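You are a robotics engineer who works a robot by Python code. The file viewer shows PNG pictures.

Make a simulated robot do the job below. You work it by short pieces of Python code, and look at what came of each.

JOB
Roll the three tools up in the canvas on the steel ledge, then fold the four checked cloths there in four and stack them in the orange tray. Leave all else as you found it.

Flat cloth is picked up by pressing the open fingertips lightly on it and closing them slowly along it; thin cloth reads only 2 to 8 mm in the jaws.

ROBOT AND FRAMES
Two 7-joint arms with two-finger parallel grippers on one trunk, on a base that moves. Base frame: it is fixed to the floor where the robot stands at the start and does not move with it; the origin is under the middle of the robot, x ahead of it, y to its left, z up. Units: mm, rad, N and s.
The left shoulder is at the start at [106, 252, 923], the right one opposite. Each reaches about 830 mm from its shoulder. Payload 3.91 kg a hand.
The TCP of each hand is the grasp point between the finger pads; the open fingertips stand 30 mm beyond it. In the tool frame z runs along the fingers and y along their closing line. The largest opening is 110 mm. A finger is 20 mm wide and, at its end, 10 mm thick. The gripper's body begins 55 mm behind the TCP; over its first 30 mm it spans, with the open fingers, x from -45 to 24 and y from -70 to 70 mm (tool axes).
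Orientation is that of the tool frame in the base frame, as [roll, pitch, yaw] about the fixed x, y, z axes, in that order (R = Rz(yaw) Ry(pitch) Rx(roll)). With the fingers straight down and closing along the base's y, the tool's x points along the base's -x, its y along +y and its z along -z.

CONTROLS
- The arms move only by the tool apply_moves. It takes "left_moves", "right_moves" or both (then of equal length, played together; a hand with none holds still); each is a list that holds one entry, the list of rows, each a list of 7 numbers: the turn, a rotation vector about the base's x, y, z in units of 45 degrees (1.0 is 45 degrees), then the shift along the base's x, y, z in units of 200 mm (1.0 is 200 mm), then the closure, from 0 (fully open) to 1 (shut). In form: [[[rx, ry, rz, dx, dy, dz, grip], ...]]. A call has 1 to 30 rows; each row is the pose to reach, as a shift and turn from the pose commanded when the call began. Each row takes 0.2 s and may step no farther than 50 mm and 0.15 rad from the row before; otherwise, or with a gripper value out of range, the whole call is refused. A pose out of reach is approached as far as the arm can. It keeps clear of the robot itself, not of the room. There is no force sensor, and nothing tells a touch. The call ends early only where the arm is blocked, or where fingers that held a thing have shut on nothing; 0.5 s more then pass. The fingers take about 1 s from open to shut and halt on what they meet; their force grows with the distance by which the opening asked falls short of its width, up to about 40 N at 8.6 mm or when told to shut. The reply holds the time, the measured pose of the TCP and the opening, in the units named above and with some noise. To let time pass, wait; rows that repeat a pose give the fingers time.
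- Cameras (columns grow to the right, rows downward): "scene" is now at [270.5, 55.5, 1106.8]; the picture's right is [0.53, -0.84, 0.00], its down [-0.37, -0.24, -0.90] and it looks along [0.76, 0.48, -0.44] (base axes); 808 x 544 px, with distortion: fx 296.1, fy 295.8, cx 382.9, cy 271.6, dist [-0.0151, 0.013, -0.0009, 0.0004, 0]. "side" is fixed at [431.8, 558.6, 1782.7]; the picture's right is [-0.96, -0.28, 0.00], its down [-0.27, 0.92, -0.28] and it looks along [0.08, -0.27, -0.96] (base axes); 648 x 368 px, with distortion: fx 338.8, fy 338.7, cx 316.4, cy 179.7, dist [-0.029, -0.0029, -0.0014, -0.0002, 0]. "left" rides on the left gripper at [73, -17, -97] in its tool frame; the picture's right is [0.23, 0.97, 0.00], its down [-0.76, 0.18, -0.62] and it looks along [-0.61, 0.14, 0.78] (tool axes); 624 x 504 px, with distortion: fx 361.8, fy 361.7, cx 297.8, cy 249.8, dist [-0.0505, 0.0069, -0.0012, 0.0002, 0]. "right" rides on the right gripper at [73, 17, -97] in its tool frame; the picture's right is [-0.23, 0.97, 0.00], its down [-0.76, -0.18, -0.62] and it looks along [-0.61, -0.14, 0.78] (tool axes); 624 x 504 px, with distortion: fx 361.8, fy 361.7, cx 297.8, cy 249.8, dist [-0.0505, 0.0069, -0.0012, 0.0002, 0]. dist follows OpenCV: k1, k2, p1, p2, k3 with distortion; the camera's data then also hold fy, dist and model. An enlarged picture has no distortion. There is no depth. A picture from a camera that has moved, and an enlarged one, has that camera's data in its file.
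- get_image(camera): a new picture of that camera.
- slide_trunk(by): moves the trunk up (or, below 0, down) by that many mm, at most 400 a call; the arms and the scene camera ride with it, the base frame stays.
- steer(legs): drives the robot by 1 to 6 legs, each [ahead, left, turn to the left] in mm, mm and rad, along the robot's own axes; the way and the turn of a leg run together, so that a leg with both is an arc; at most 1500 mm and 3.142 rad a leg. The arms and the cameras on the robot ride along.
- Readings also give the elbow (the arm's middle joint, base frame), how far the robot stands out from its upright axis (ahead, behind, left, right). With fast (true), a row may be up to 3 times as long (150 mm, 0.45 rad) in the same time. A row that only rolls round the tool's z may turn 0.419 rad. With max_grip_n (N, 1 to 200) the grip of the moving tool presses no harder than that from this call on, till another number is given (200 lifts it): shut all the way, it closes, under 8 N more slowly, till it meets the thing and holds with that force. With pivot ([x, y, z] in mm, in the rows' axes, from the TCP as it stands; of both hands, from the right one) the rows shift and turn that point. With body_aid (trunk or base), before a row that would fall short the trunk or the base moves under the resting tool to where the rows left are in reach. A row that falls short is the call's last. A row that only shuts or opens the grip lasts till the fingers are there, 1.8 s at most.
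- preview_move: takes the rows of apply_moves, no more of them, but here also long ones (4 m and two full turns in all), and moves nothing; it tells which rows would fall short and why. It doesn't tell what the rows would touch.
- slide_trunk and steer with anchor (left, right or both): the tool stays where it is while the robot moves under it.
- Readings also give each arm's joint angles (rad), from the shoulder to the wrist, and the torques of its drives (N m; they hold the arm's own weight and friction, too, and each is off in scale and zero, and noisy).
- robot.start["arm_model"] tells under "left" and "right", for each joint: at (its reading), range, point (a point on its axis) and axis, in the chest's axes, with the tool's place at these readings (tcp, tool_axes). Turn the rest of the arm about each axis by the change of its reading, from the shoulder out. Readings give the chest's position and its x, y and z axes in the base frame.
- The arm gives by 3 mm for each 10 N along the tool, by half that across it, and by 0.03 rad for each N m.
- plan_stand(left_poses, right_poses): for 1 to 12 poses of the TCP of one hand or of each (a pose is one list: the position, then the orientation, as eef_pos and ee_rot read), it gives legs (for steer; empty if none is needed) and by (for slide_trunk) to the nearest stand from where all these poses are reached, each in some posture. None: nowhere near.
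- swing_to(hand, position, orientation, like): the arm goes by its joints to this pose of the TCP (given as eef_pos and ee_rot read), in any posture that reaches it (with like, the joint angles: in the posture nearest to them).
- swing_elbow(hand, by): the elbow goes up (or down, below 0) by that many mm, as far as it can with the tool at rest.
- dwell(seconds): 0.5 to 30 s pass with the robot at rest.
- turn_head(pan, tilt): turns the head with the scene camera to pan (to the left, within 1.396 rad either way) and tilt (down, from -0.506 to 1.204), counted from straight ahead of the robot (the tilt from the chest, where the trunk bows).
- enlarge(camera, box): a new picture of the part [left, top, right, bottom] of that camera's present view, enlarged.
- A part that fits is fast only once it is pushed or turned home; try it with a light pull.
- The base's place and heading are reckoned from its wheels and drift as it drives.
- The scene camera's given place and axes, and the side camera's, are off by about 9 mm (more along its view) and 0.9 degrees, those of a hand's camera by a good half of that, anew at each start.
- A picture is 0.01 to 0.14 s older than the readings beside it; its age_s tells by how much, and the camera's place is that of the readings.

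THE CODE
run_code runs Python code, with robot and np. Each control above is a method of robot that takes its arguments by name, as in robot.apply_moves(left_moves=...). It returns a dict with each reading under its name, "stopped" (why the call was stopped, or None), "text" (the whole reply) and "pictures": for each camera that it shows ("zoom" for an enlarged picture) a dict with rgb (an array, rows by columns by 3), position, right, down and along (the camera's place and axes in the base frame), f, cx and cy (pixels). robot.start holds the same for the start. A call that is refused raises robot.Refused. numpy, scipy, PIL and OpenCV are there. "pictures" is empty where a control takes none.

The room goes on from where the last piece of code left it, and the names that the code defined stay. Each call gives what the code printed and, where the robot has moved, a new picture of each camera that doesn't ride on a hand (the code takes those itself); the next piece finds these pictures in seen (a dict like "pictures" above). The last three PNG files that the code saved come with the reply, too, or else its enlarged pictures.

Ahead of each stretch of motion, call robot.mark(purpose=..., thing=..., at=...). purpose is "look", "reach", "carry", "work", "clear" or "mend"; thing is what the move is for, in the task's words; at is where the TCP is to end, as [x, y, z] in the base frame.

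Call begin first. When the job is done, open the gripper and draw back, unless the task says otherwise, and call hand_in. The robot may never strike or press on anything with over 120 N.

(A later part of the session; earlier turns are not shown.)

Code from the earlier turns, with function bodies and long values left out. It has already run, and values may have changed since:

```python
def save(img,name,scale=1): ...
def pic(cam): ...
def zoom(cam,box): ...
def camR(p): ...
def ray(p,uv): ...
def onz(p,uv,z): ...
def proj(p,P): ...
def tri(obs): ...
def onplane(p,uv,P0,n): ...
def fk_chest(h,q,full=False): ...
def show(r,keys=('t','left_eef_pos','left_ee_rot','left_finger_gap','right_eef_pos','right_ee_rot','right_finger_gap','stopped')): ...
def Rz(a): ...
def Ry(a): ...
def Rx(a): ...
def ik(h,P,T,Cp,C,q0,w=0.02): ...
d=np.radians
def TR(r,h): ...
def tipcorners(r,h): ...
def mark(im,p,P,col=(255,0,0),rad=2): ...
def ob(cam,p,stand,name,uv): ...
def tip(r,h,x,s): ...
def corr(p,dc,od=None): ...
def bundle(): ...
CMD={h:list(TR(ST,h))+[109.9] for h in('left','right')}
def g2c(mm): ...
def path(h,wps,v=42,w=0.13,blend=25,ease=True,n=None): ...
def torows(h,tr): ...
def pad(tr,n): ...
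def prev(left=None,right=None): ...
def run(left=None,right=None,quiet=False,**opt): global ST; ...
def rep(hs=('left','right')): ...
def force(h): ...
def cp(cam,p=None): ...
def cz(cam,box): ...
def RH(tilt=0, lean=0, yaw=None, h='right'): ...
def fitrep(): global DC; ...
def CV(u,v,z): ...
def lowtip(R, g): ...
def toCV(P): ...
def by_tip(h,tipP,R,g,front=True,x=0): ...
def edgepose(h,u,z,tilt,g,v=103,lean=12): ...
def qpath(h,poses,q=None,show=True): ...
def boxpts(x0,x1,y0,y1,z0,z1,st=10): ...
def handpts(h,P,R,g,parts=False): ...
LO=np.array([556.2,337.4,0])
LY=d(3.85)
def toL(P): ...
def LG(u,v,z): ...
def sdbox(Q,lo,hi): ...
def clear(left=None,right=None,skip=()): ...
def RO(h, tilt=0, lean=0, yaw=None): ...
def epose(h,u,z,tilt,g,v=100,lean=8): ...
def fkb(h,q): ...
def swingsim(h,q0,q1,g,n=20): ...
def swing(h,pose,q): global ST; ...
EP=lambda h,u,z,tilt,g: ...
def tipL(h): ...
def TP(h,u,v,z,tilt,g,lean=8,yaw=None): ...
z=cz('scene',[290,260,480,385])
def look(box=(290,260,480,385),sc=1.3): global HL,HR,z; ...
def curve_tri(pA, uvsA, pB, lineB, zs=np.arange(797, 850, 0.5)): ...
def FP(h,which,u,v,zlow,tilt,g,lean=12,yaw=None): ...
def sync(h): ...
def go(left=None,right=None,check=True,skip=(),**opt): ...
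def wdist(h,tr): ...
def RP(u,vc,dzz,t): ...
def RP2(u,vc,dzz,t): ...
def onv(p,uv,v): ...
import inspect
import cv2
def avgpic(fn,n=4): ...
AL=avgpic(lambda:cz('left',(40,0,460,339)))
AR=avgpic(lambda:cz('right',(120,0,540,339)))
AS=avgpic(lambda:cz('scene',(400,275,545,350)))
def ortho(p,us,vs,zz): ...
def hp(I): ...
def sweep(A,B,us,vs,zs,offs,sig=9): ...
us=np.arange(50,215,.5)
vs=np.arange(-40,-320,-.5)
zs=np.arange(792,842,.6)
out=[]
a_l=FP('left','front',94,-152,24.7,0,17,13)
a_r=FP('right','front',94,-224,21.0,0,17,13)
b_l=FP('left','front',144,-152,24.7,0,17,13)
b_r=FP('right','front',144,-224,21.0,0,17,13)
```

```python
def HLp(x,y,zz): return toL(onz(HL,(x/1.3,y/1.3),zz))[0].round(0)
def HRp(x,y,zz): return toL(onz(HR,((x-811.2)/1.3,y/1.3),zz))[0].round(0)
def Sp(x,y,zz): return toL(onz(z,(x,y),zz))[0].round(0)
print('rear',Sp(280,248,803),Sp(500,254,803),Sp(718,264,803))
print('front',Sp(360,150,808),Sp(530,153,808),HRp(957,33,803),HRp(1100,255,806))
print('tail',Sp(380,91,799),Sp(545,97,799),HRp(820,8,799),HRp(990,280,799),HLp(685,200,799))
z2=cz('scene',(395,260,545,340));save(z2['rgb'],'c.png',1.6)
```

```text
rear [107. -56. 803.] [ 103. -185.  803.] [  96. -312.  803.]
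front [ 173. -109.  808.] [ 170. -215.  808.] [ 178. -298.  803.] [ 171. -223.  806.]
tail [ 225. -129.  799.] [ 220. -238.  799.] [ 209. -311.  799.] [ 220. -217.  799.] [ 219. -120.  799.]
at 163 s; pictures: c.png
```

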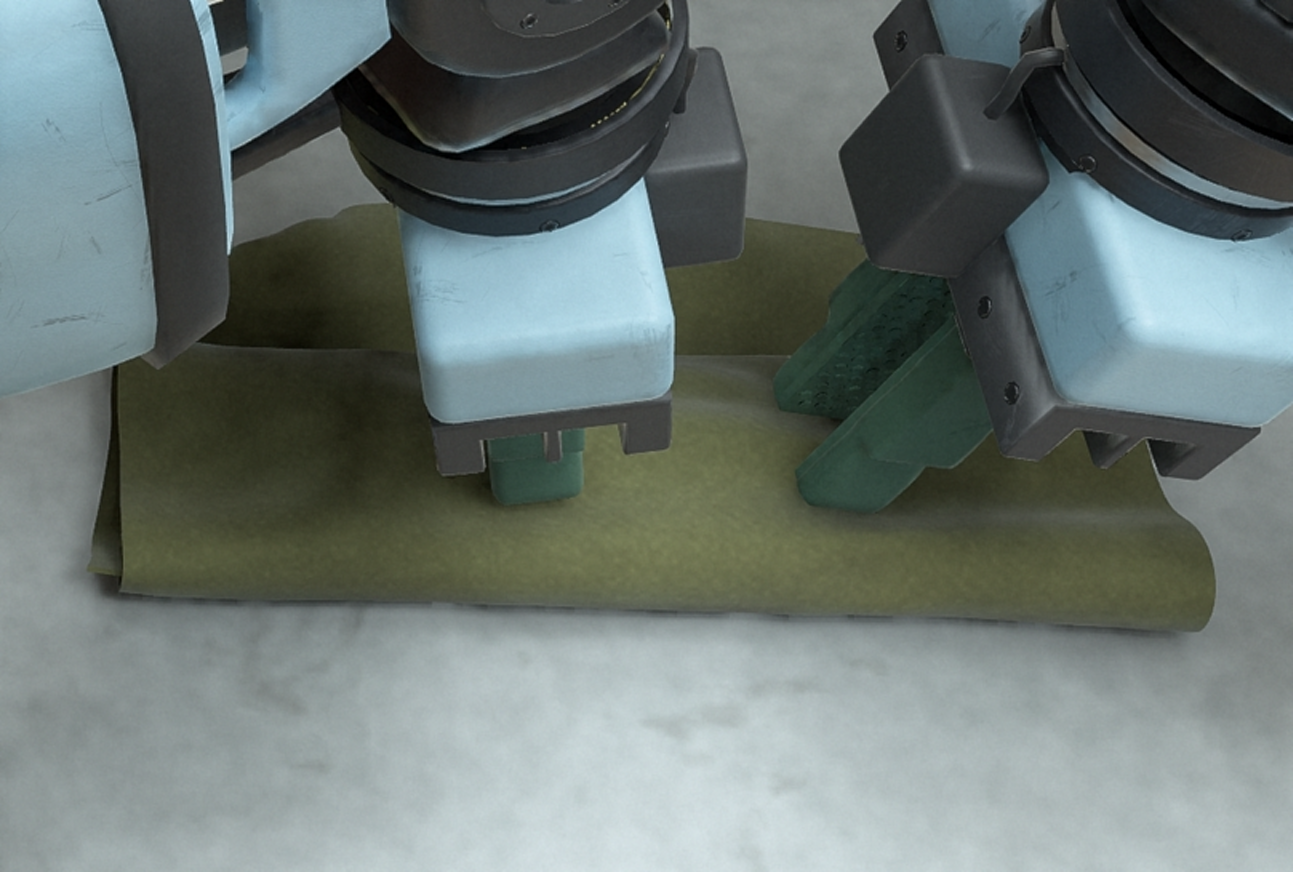

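```python
W=lambda h,v,pts:[FP(h,'rear',u,v,zz,t,g,13) for u,zz,t,g in pts]
Lw=W('left',-152,[(131,26.6,0,15),(144,26.2,0,11),(165,25.6,0,8)]);Rw=W('right',-224,[(131,22.7,0,15),(144,22.4,0,11),(165,21.8,0,8)])
robot.mark(purpose='work',thing='canvas',at=Rw[-1][0].round().tolist())
r=go(path('left',Lw,n=6,blend=2),path('right',Rw,n=6,blend=2))
look((330,230,560,380))
```

```text
clearance: {'hh': (16.1, 5)}
PREVIEW every row is in reach
t=164.5 left pos [734.1 203.1 855.5] err [-0.47 -0.72  1.92] rot err [-0.6 -0.1 -0. ] gap 7.8 q [ 1.43 -0.21 -1.19  0.99  0.99 -1.44 -0.49] elbow [549.1, 495.9, 1034.1] F [ 25.7 -16.2  11. ]
t=164.5 right pos [740.4 118.9 852.3] err [0.09 0.38 0.72] rot err [-0.   0.3  0. ] gap 7.0 q [ 1.31  0.78 -1.1   1.65  1.31 -1.45 -0.83] elbow [514.1, -128.0, 1043.2] F [ 4.6 -4.2 29.3]
at 166 s; pictures: scene, side, a.png, b.png
```

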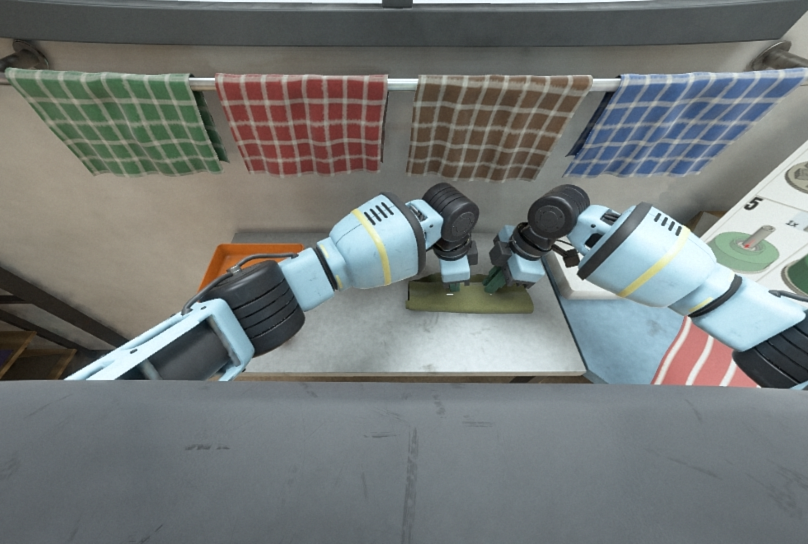

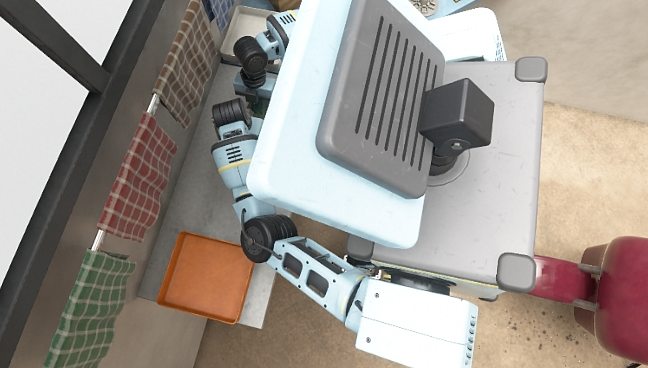

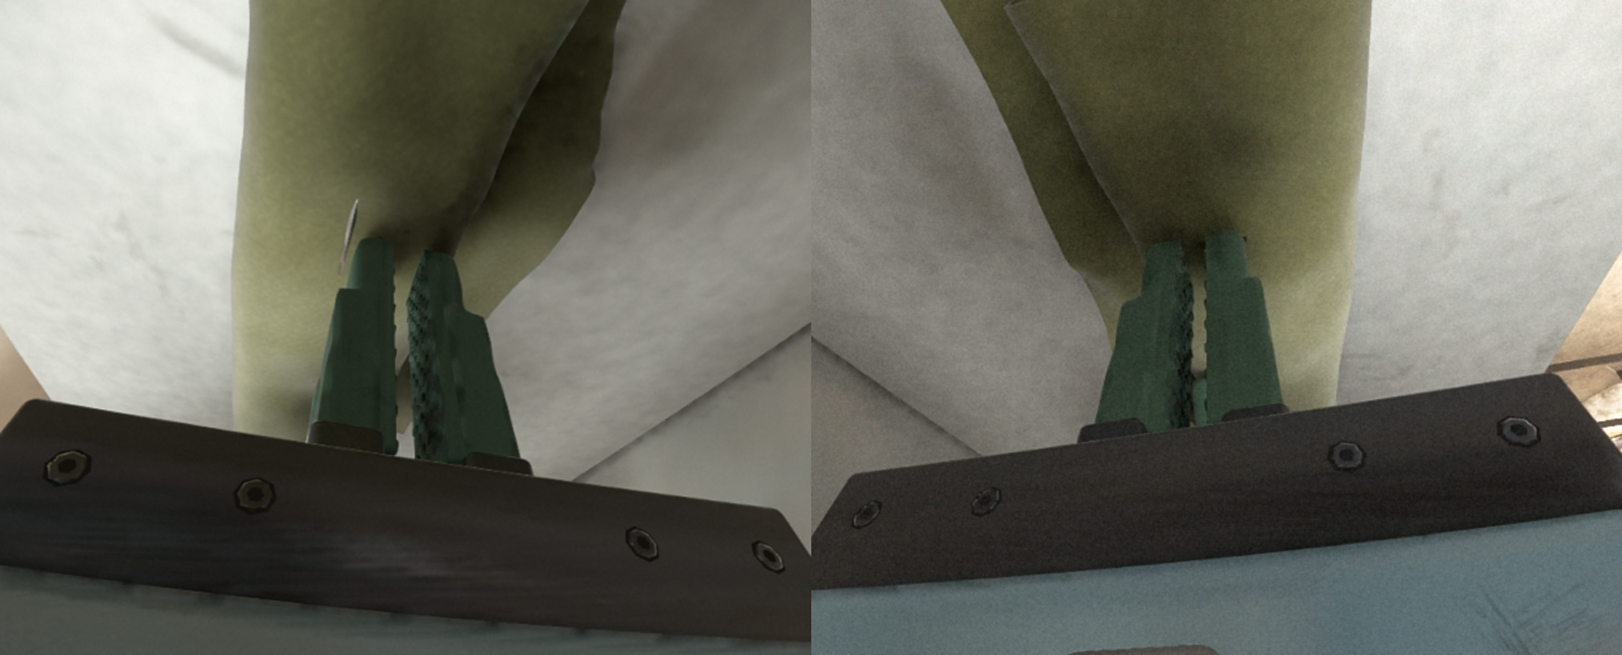

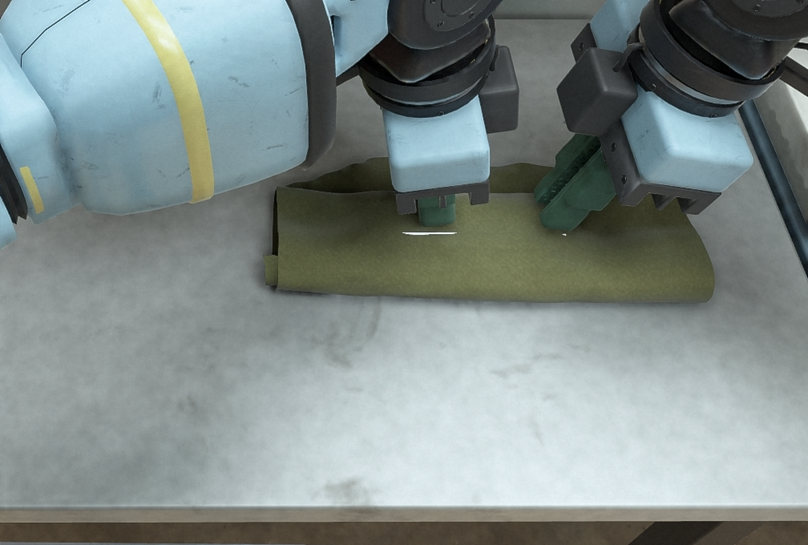

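```python
print('ridge',Sp(403,233,823),Sp(456,233,823),Sp(564,235,823),HLp(352,225,826))
print('rear',Sp(280,291,803),Sp(500,300,803),Sp(708,302,803))
print('front',Sp(278,188,808),Sp(360,191,808),Sp(520,193,808),HRp(1007,5,803),HRp(1130,230,806))
print('tail',Sp(380,158,799),Sp(520,163,799),HRp(1070,268,799),HLp(595,178,799))
def stroke(h,v,uh,ztop,pre=2.2,t=7,g=6,e0=2,e1=1):
    """poses for one rolling stroke: tube centre at uh, its top touched at told height ztop"""
    R=RO(h,t,13);span=g+20;ct,st=np.cos(d(t)),np.sin(d(t))
    # fingertip centre relative to contact, contact s along the face (from centre, + = front)
    def pose(s,uc,dz=0):
        p=FP(h,'mid',0,v,0,t,g,13);zl=span/2*st # centre line is zl above the lowest corner
        return FP(h,'mid',uc-14*st*0-s*ct,v,ztop-pre+dz-(s+span/2)*st,t,g,13)
    s0=span/2-e0;s1=-span/2+e1;D=s0-s1
    uc=uh+14*st   # the inclined face touches a little in front of the top
    return pose(s0,uc,9),pose(s0,uc),pose(s1,uc+D),D
sl=stroke('left',-152,153,27.5);sr=stroke('right',-224,153,23.2)
for s in(sl,sr): print([toL(p[0]+p[1]@[0,0,30]).round(1) for p in s[:3]],s[3])
up=lambda h,dz:(CMD[h][0]+[0,0,dz],None,None)
def seq(h,s):
    a=path(h,[up(h,8),s[0],s[1]],n=4,blend=3);keep=CMD[h];CMD[h]=list(a[-1]);b=path(h,[s[2]],n=6);CMD[h]=keep;return a+b
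Lw,Rw=seq('left',sl),seq('right',sr)
print([toL(p[0]+p[1]@[0,0,30])[0].round(0).tolist() for p in Lw])
clear(Lw,Rw)
```

```text
ridge [ 154. -131.  823.] [ 154. -163.  823.] [ 152. -228.  823.] [ 151. -138.  826.]
rear [126. -57. 803.] [ 119. -188.  803.] [ 118. -312.  803.]
front [198. -60. 808.] [ 195. -112.  808.] [ 193. -213.  808.] [ 197. -300.  803.] [ 191. -231.  806.]
tail [ 228. -130.  799.] [ 223. -222.  799.] [ 221. -214.  799.] [ 222. -122.  799.]
[array([[ 143.8, -152. ,  831.7]]), array([[ 143.8, -152. ,  822.7]]), array([[ 189.6, -152. ,  825.5]])] 23.0
[array([[ 143.8, -224. ,  829.2]]), array([[ 143.8, -224. ,  820.2]]), array([[ 189.6, -224. ,  823. ]])] 23.0
[[167.0, -152.0, 832.0], [155.0, -152.0, 832.0], [144.0, -152.0, 830.0], [144.0, -152.0, 823.0], [149.0, -152.0, 823.0], [159.0, -152.0, 824.0], [168.0, -152.0, 824.0], [178.0, -152.0, 825.0], [186.0, -152.0, 825.0], [190.0, -152.0, 825.0]]
clearance: {('right', 'fing', 'ledge'): (19.4, 3), 'hh': (16.1, 0)}
at 166 s; pictures: none, as the robot has not moved
```

```python
def stroke(h,v,uh,ztop,pre=2.2,t=7,g=6,e0=2,e1=1):
    span=g+20;ct,st=np.cos(d(t)),np.sin(d(t))
    def pose(s,uc,dz=0): return FP(h,'mid',uc-s*ct,v,ztop-pre+dz-(s+span/2)*st,t,g,13)
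    s0=span/2-e0;s1=-span/2+e1;D=s0-s1;uc=uh-14*st
    return pose(s0,uc,10),pose(s0,uc),pose(s1,uc+D),D
sl=stroke('left',-152,153,27.5,e0=1,e1=0);sr=stroke('right',-224,153,23.2,e0=1,e1=0)
def seq(h,s):
    a=path(h,[up(h,9),s[0],s[1]],n=5,blend=3);keep=CMD[h];CMD[h]=list(a[-1]);b=path(h,[s[2]],n=6);CMD[h]=keep;return a+b
Lw,Rw=seq('left',sl),seq('right',sr)
robot.mark(purpose='work',thing='canvas',at=Rw[-1][0].round().tolist())
r=go(Lw,Rw)
look((330,220,560,370))
```

```text
clearance: {('right', 'fing', 'ledge'): (19.3, 4), 'hh': (16.1, 0)}
PREVIEW every row is in reach
t=168.3 left pos [751.  204.6 855.4] err [-0.17 -0.34  0.77] rot err [-0.2  0.1  0. ] gap 6.7 q [ 1.44 -0.2  -1.24  1.01  0.92 -1.37 -0.47] elbow [551.2, 501.0, 1038.0] F [ 23.4 -13.8  15.1]
t=168.3 right pos [756.5 120.7 852.9] err [-0.41  1.06  0.77] rot err [-0.1  0.1 -0.1] gap 6.1 q [ 1.29  0.79 -1.09  1.68  1.21 -1.36 -0.83] elbow [509.2, -131.0, 1041.1] F [ 5.2 -4.4 28. ]
at 169 s; pictures: scene, side, a.png, b.png
```

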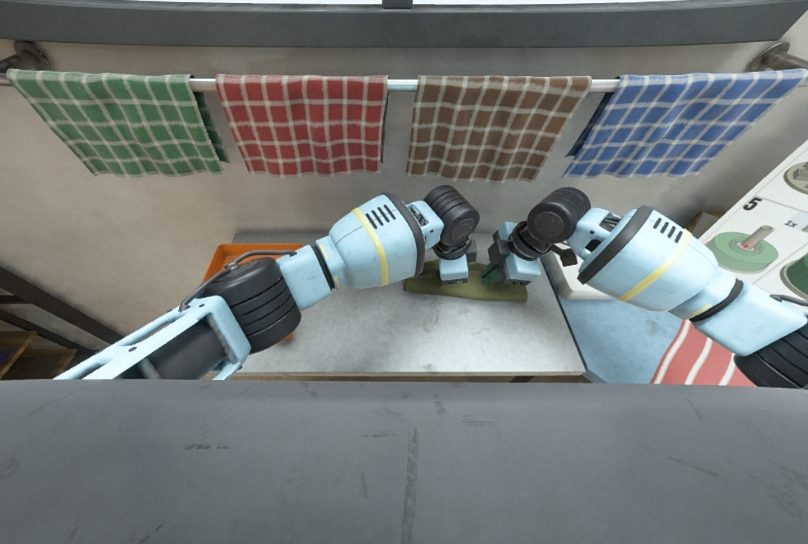

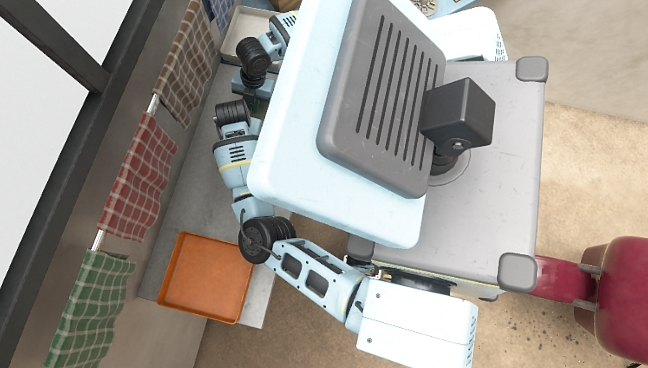

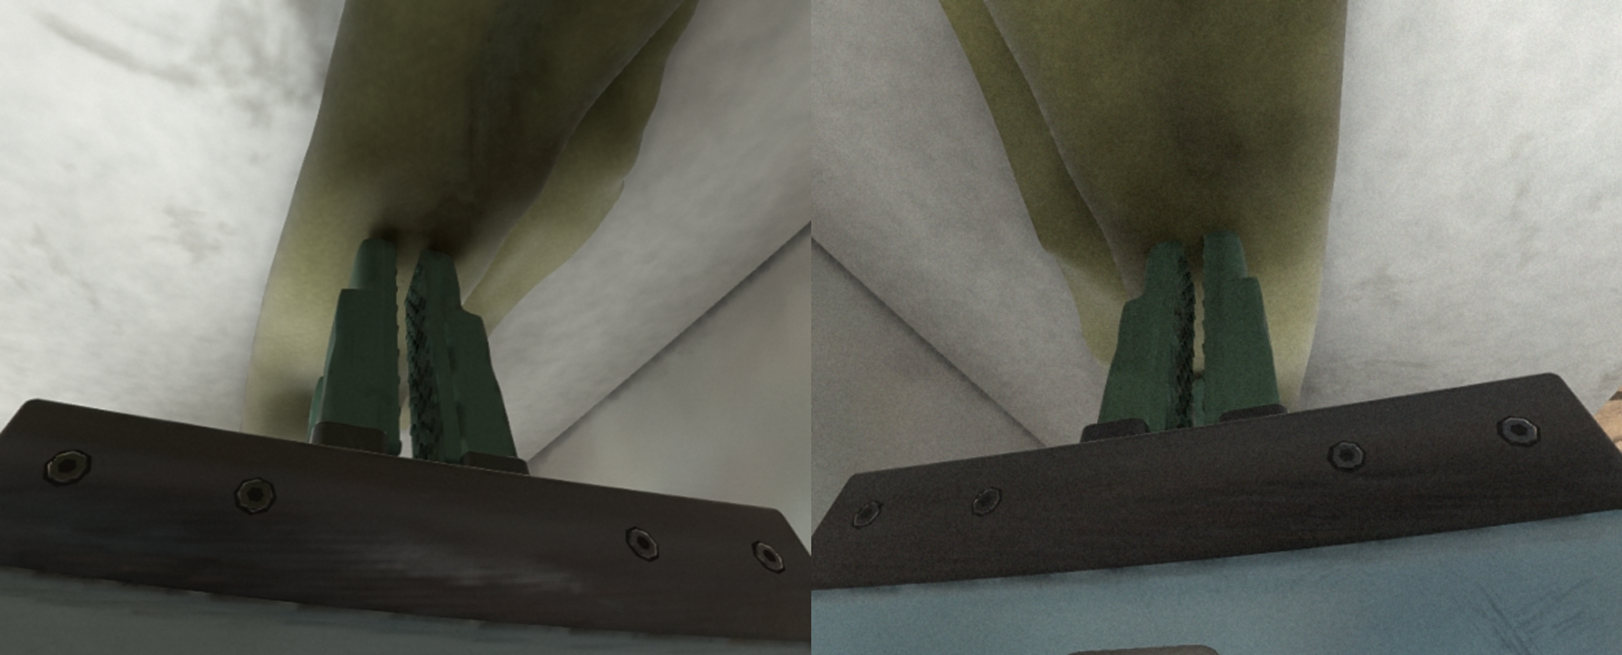

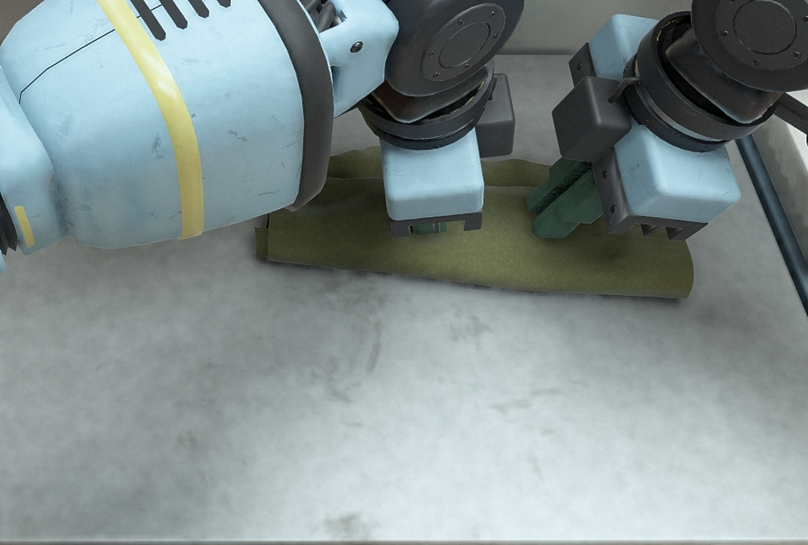

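```python
print('rear',Sp(270,261,803),Sp(400,275,803),Sp(520,291,803),Sp(688,298,803))
print('front',Sp(350,179,808),Sp(505,187,808),HRp(990,5,803),HRp(1100,225,806),HLp(580,120,806))
print('tail',Sp(375,148,799),Sp(515,159,799),HRp(1042,245,799),HRp(945,5,799),HLp(625,185,799))
z2=cz('scene',(392,245,542,325));save(z2['rgb'],'c.png',1.6)
zl=cz('left',(120,0,560,340));zr=cz('right',(60,0,500,340));save(np.hstack([zl['rgb'],zr['rgb']])**0.75*4.0 if False else np.clip((np.hstack([zl['rgb'],zr['rgb']])/255.)**.6*255,0,255).astype(np.uint8),'a.png',1.3)
```

```text
rear [172. -54. 803.] [ 162. -134.  803.] [ 150. -207.  803.] [ 145. -309.  803.]
front [ 233. -109.  808.] [ 226. -211.  808.] [ 226. -300.  803.] [ 224. -232.  806.] [ 230. -105.  806.]
tail [ 266. -131.  799.] [ 257. -225.  799.] [ 255. -221.  799.] [ 240. -302.  799.] [ 263. -126.  799.]
at 174 s; pictures: c.png, a.png
```

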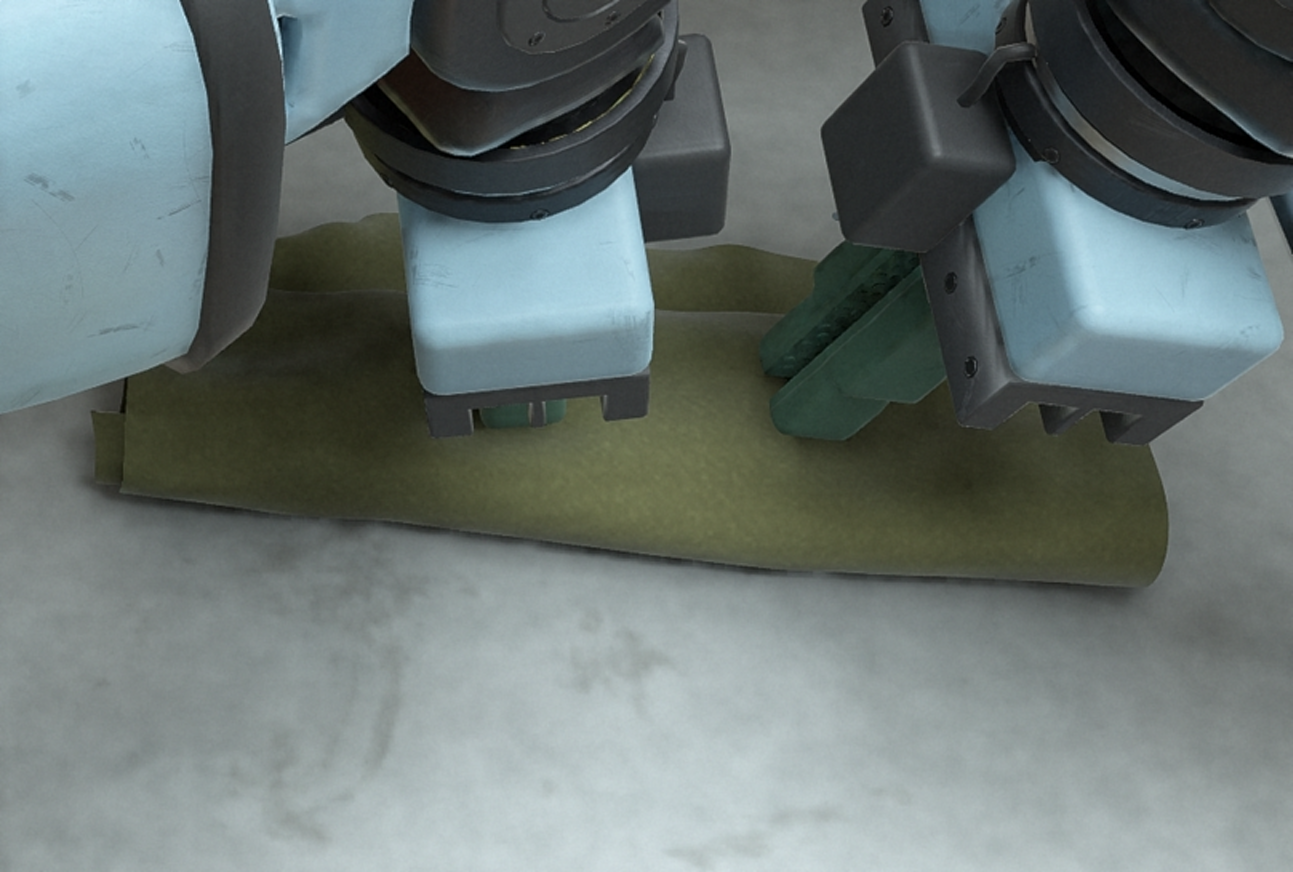

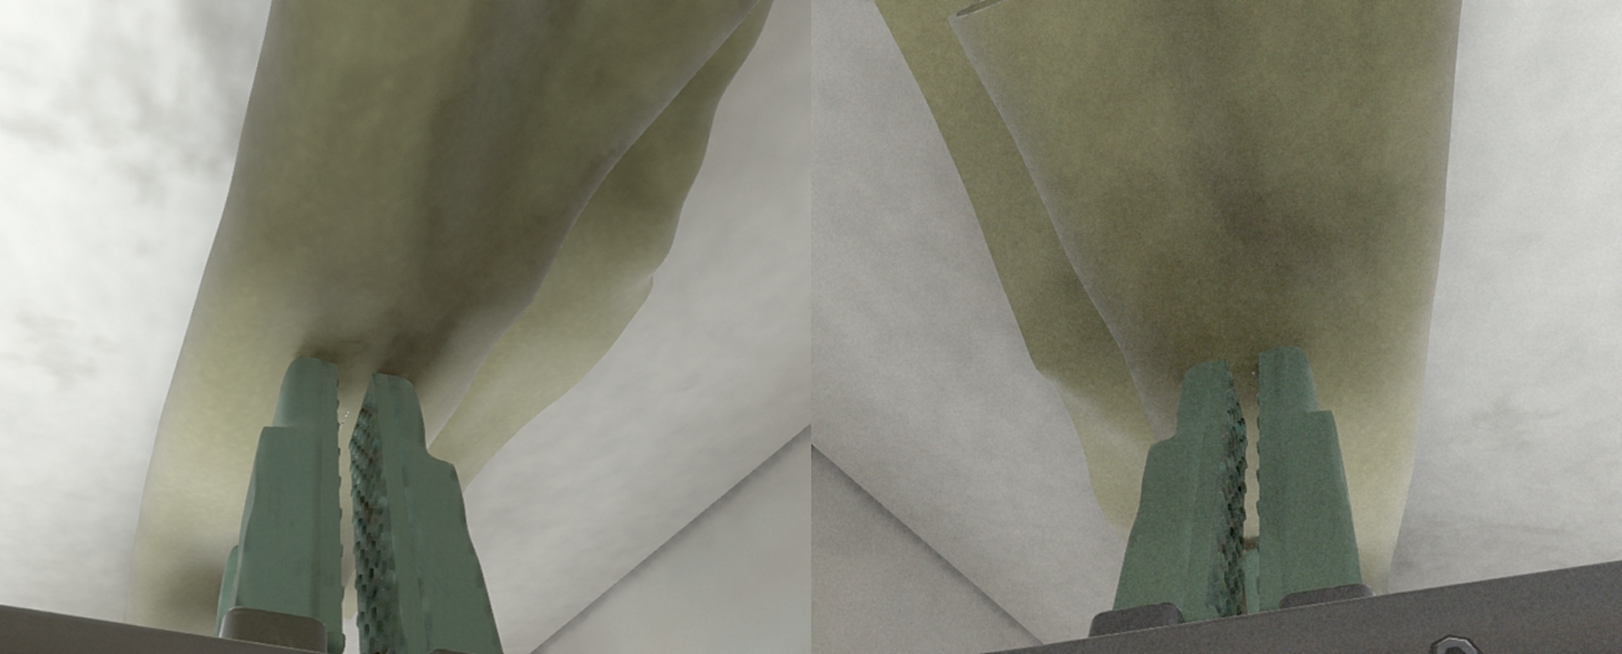

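```python
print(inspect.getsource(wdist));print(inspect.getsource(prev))
VL,VR=-125,-245
EX={'left':161,'right':146};VV={'left':VL,'right':VR};Z0={'left':3.5,'right':0.0}
def prepinch(h):
    e=EX[h];v=VV[h]
    return [(CMD[h][0]+[-2,0,12],None,10),FP(h,'rear',e-4,v,36,28,34,12),FP(h,'rear',e-10,v,Z0[h]+6,40,42,12),FP(h,'rear',e-5,v,Z0[h]+1,40,42,12)]
Lw,Rw=path('left',prepinch('left'),n=10,blend=6),path('right',prepinch('right'),n=10,blend=6)
clear(Lw,Rw);prev(Lw,Rw)
for h,W_ in(('left',Lw),('right',Rw)): print([round(wdist(h,p[0],p[1])) for p in W_])
```

```text
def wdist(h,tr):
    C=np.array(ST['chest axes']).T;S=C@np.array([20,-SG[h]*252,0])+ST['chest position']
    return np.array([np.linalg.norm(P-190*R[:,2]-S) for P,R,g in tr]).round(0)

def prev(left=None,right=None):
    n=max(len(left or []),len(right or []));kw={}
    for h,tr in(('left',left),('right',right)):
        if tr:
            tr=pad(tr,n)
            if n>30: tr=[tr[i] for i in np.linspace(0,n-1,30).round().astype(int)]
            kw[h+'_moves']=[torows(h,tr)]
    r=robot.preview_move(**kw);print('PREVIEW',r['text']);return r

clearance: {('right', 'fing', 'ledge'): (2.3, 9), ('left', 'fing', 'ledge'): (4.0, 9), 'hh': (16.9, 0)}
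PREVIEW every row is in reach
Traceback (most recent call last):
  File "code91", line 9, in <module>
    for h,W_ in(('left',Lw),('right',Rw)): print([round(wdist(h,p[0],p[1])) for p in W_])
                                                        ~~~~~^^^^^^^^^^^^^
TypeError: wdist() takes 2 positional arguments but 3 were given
at 178 s; pictures: scene, side
```

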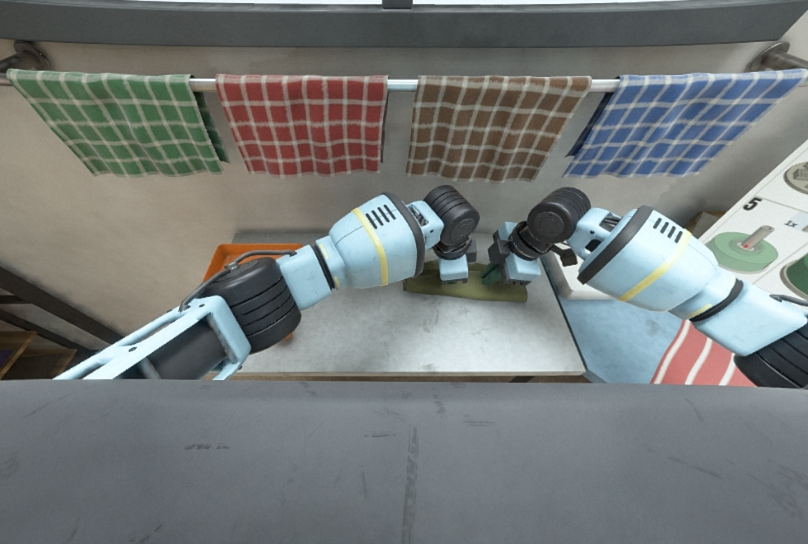

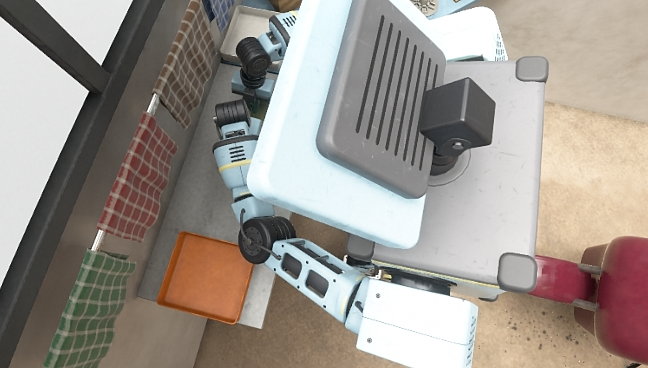

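```python
print(wdist('left',Lw),wdist('right',Rw))
robot.mark(purpose='reach',thing='canvas',at=Rw[-1][0].round().tolist())
r=go(Lw,Rw)
look((330,220,560,370))
```

```text
[585. 569. 553. 538. 523. 510. 503. 499. 497. 502.] [467. 447. 427. 409. 391. 375. 367. 362. 360. 366.]
clearance: {('right', 'fing', 'ledge'): (2.3, 9), ('left', 'fing', 'ledge'): (4.0, 9), 'hh': (16.9, 0)}
PREVIEW every row is in reach
t=180.6 left pos [717.1 228.8 845.4] err [ 0.05 -0.39  0.4 ] rot err [-0.2  0.  -0.2] gap 42.6 q [ 1.36  0.   -1.53  1.54  0.29 -1.34 -0.04] elbow [539.0, 564.1, 1000.9] F [ 7.5 -1.8 21.9]
t=180.6 right pos [710.9  96.4 843.7] err [-0.08  0.39  0.4 ] rot err [ 0.1  0.3 -0.1] gap 42.0 q [ 0.94  1.06 -1.06  2.12  0.47 -0.91 -0.49] elbow [415.1, -196.9, 1037.0] F [ -3.6 -10.1  26.5]
at 181 s; pictures: scene, side, a.png, b.png
```

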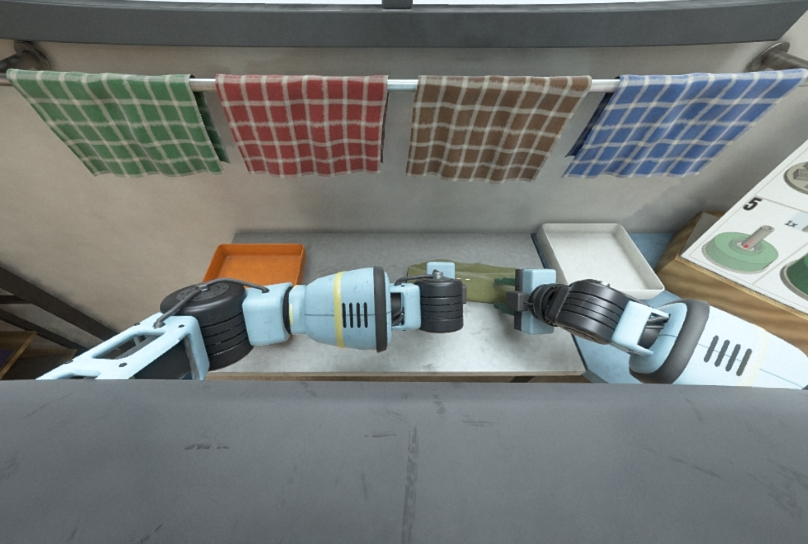

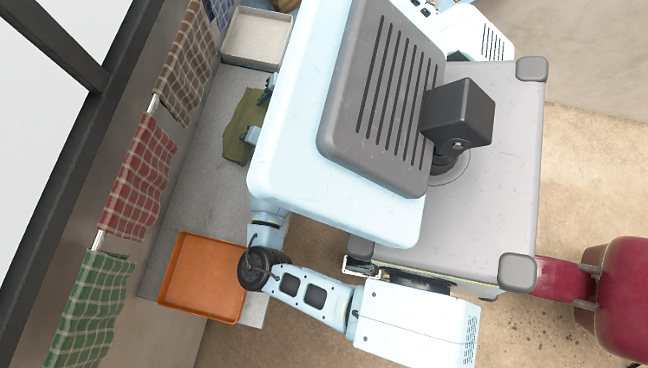

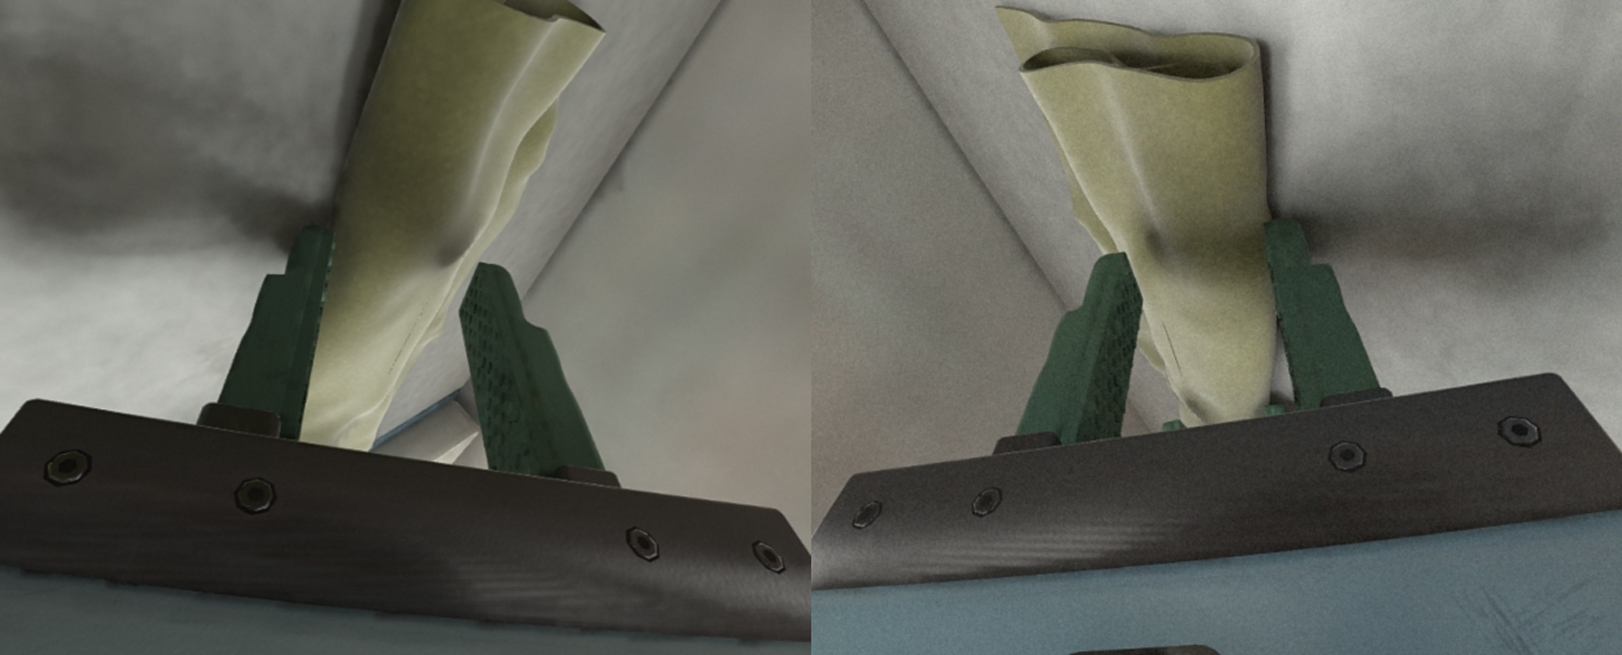

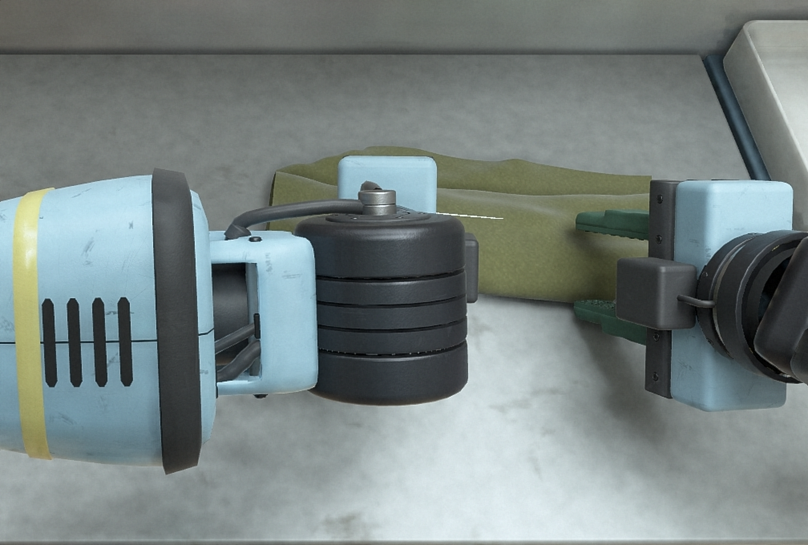

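```python
zr=cz('right',(130,0,370,130));zl=cz('left',(280,0,480,120))
g=lambda p:np.clip((p['rgb']/255.)**.6*255,0,255).astype(np.uint8)
save(g(zr),'a.png',2);save(g(zl),'b.png',1.5)
print(Sp(445,214,823),Sp(502,218,823),'rear',Sp(480,297,803),Sp(570,302,803),'front',Sp(450,188,806),Sp(600,195,806),'tail',Sp(370,147,799),Sp(520,160,799))
```

```text
[ 194. -163.  823.] [ 191. -198.  823.] rear [ 146. -181.  803.] [ 142. -236.  803.] front [ 227. -175.  806.] [ 221. -272.  806.] tail [ 267. -128.  799.] [ 256. -229.  799.]
at 181 s; pictures: a.png, b.png
```

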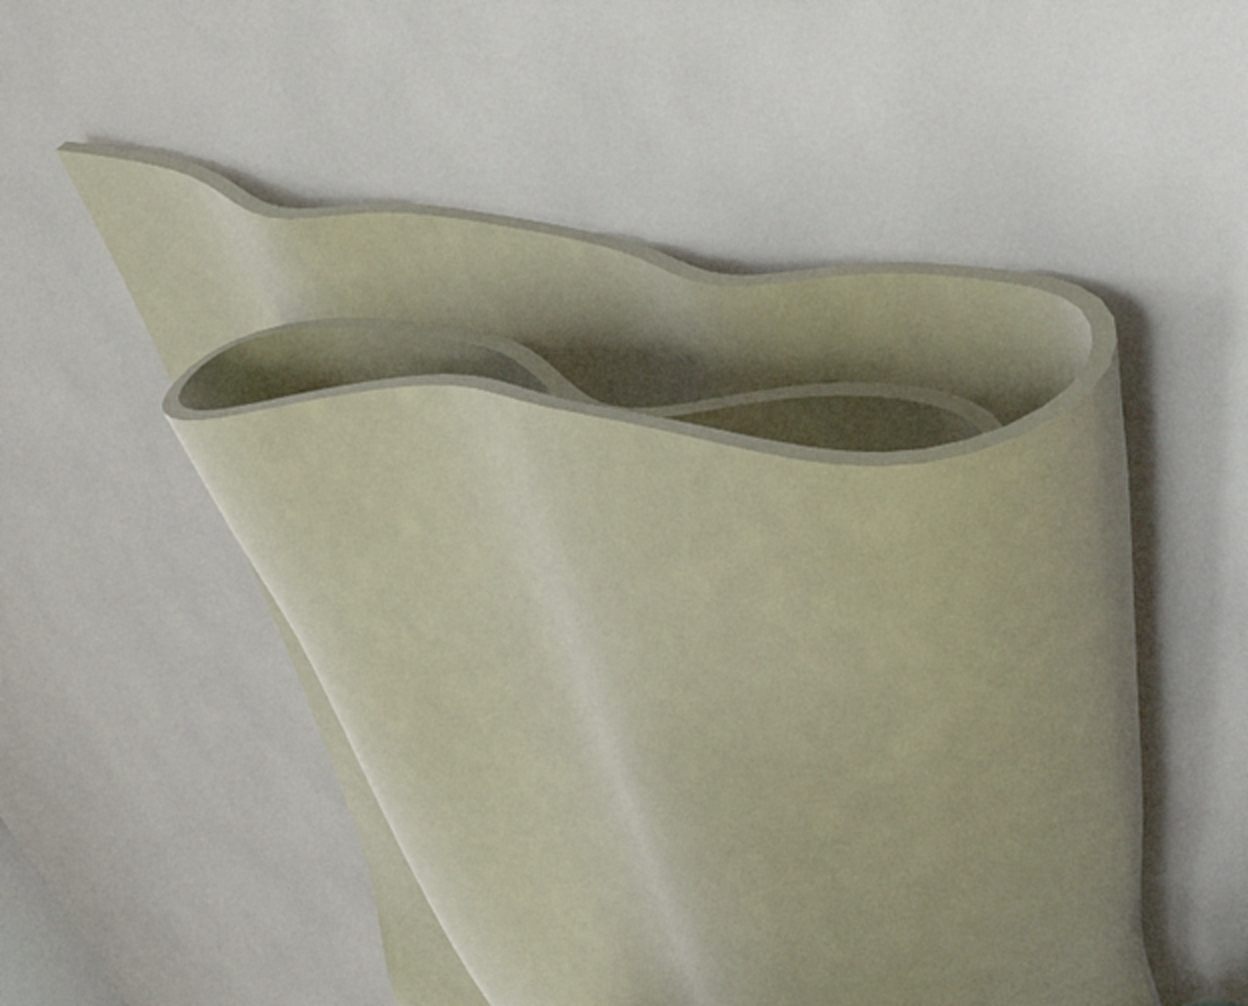

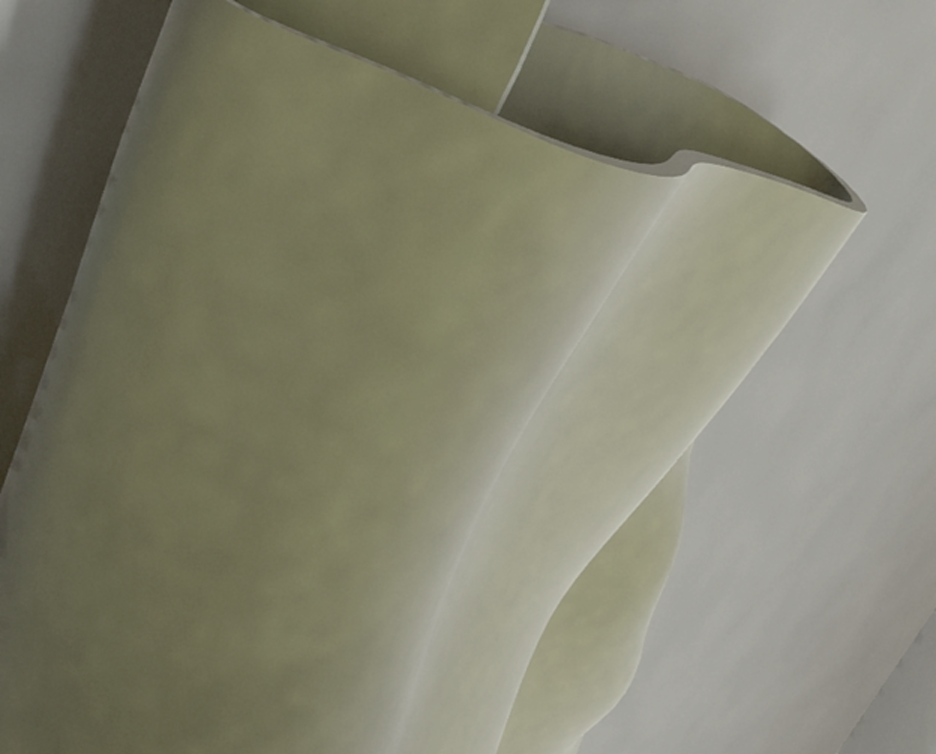

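```python
E2={'left':163,'right':149}
def pinch(h):
    e=E2[h];v=VV[h]
    return [FP(h,'rear',e,v,Z0[h]+.5,40,38,12),FP(h,'rear',e,v,Z0[h]+1,40,16,12),FP(h,'rear',e,v,Z0[h]+3,40,0,12)]
Lw=[pinch('left')[0],FP('left','rear',163,VL,4.2,40,27,12)]+pinch('left')[1:];Rw=[pinch('right')[0],FP('right','rear',149,VR,.7,40,27,12)]+pinch('right')[1:]
robot.mark(purpose='reach',thing='canvas',at=Rw[-1][0].round().tolist())
r=go(Lw,Rw)
look((330,220,560,370))
```

```text
clearance: {('right', 'fing', 'ledge'): (1.8, 0), ('left', 'fing', 'ledge'): (3.5, 0), 'hh': (61.0, 0)}
PREVIEW every row is in reach
t=182.0 left pos [708.2 228.  835.5] err [ 0.21 -0.58  2.  ] rot err [-0.2 -0.2 -0.1] gap 7.5 q [ 1.33  0.   -1.55  1.55  0.26 -1.34 -0.02] elbow [533.9, 564.1, 994.1] F [ 8.3 -3.1 17. ]
t=182.0 right pos [703.4  96.7 832.6] err [0.49 1.23 0.8 ] rot err [ 0.1  0.3 -0.1] gap 7.5 q [ 0.91  1.06 -1.06  2.12  0.43 -0.89 -0.47] elbow [410.1, -197.1, 1032.9] F [ -8.8 -12.6  26.2]
at 183 s; pictures: scene, side, a.png, b.png
```

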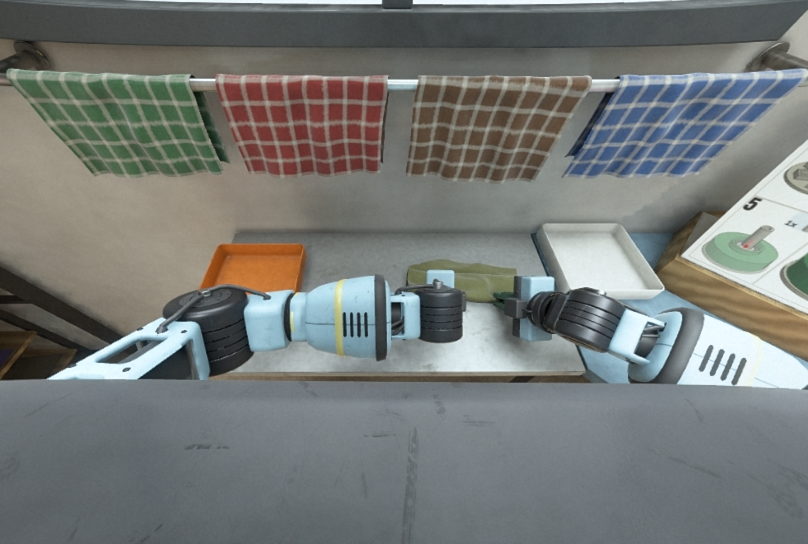

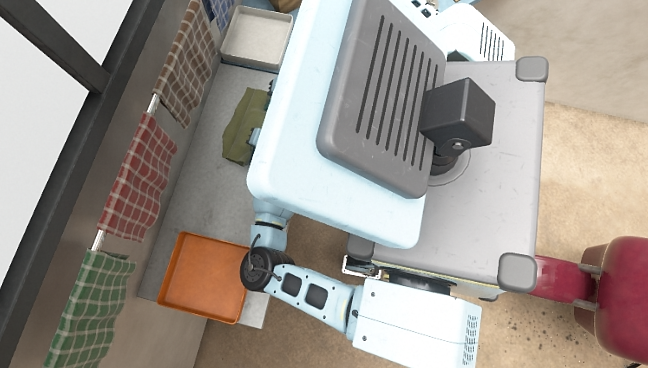

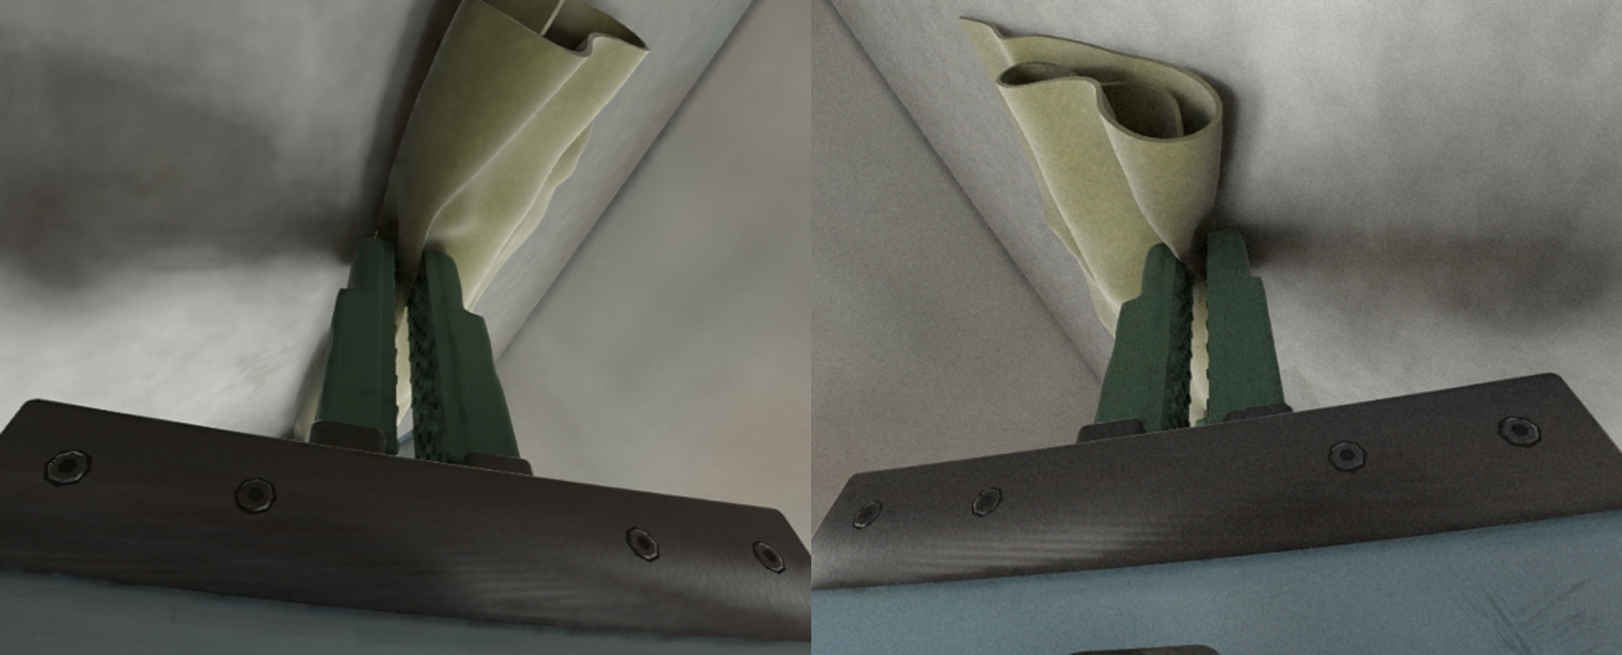

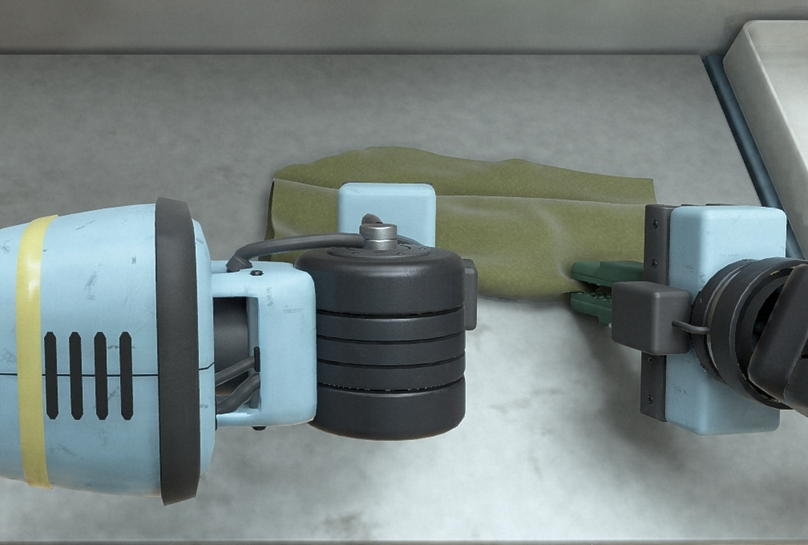

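```python
ZL={'left':799.0,'right':797.0}  # told height of the ledge for the fingertip centre
def TL(h,u,hh,t,g=0,v=None): return TP(h,u,VV[h] if v is None else v,ZL[h]+hh,t,g,12)
print(tipL('left'),tipL('right'))
Lw=path('left',[TL('left',170,36,36),TL('left',190,58,28)],n=6,blend=12);Rw=path('right',[TL('right',158,36,36),TL('right',182,58,28)],n=6,blend=12)
robot.mark(purpose='work',thing='canvas',at=Rw[-1][0].round().tolist())
r=go(Lw,Rw)
look((330,220,560,370))
```

```text
[ 163.   -125.    811.02] [ 149.   -245.    809.32]
clearance: {('right', 'fing', 'ledge'): (11.7, 0), ('left', 'fing', 'ledge'): (13.6, 0), 'hh': (60.5, 5)}
PREVIEW every row is in reach
t=184.7 left pos [740.7 230.5 882.3] err [ 0.7  -0.24 -0.61] rot err [-0.2  0.  -0.3] gap 3.2 q [ 1.43 -0.02 -1.38  1.45  0.59 -1.38 -0.21] elbow [554.1, 557.0, 1025.9] F [11.5 -4.  23.6]
t=184.7 right pos [741.6  99.2 881.4] err [0.69 1.18 0.49] rot err [ 0.2  0.3 -0.2] gap 7.5 q [ 1.18  1.   -1.07  2.    0.9  -1.11 -0.67] elbow [458.8, -181.9, 1056.0] F [-0.3 -6.7 27. ]
at 185 s; pictures: scene, side, a.png, b.png
```

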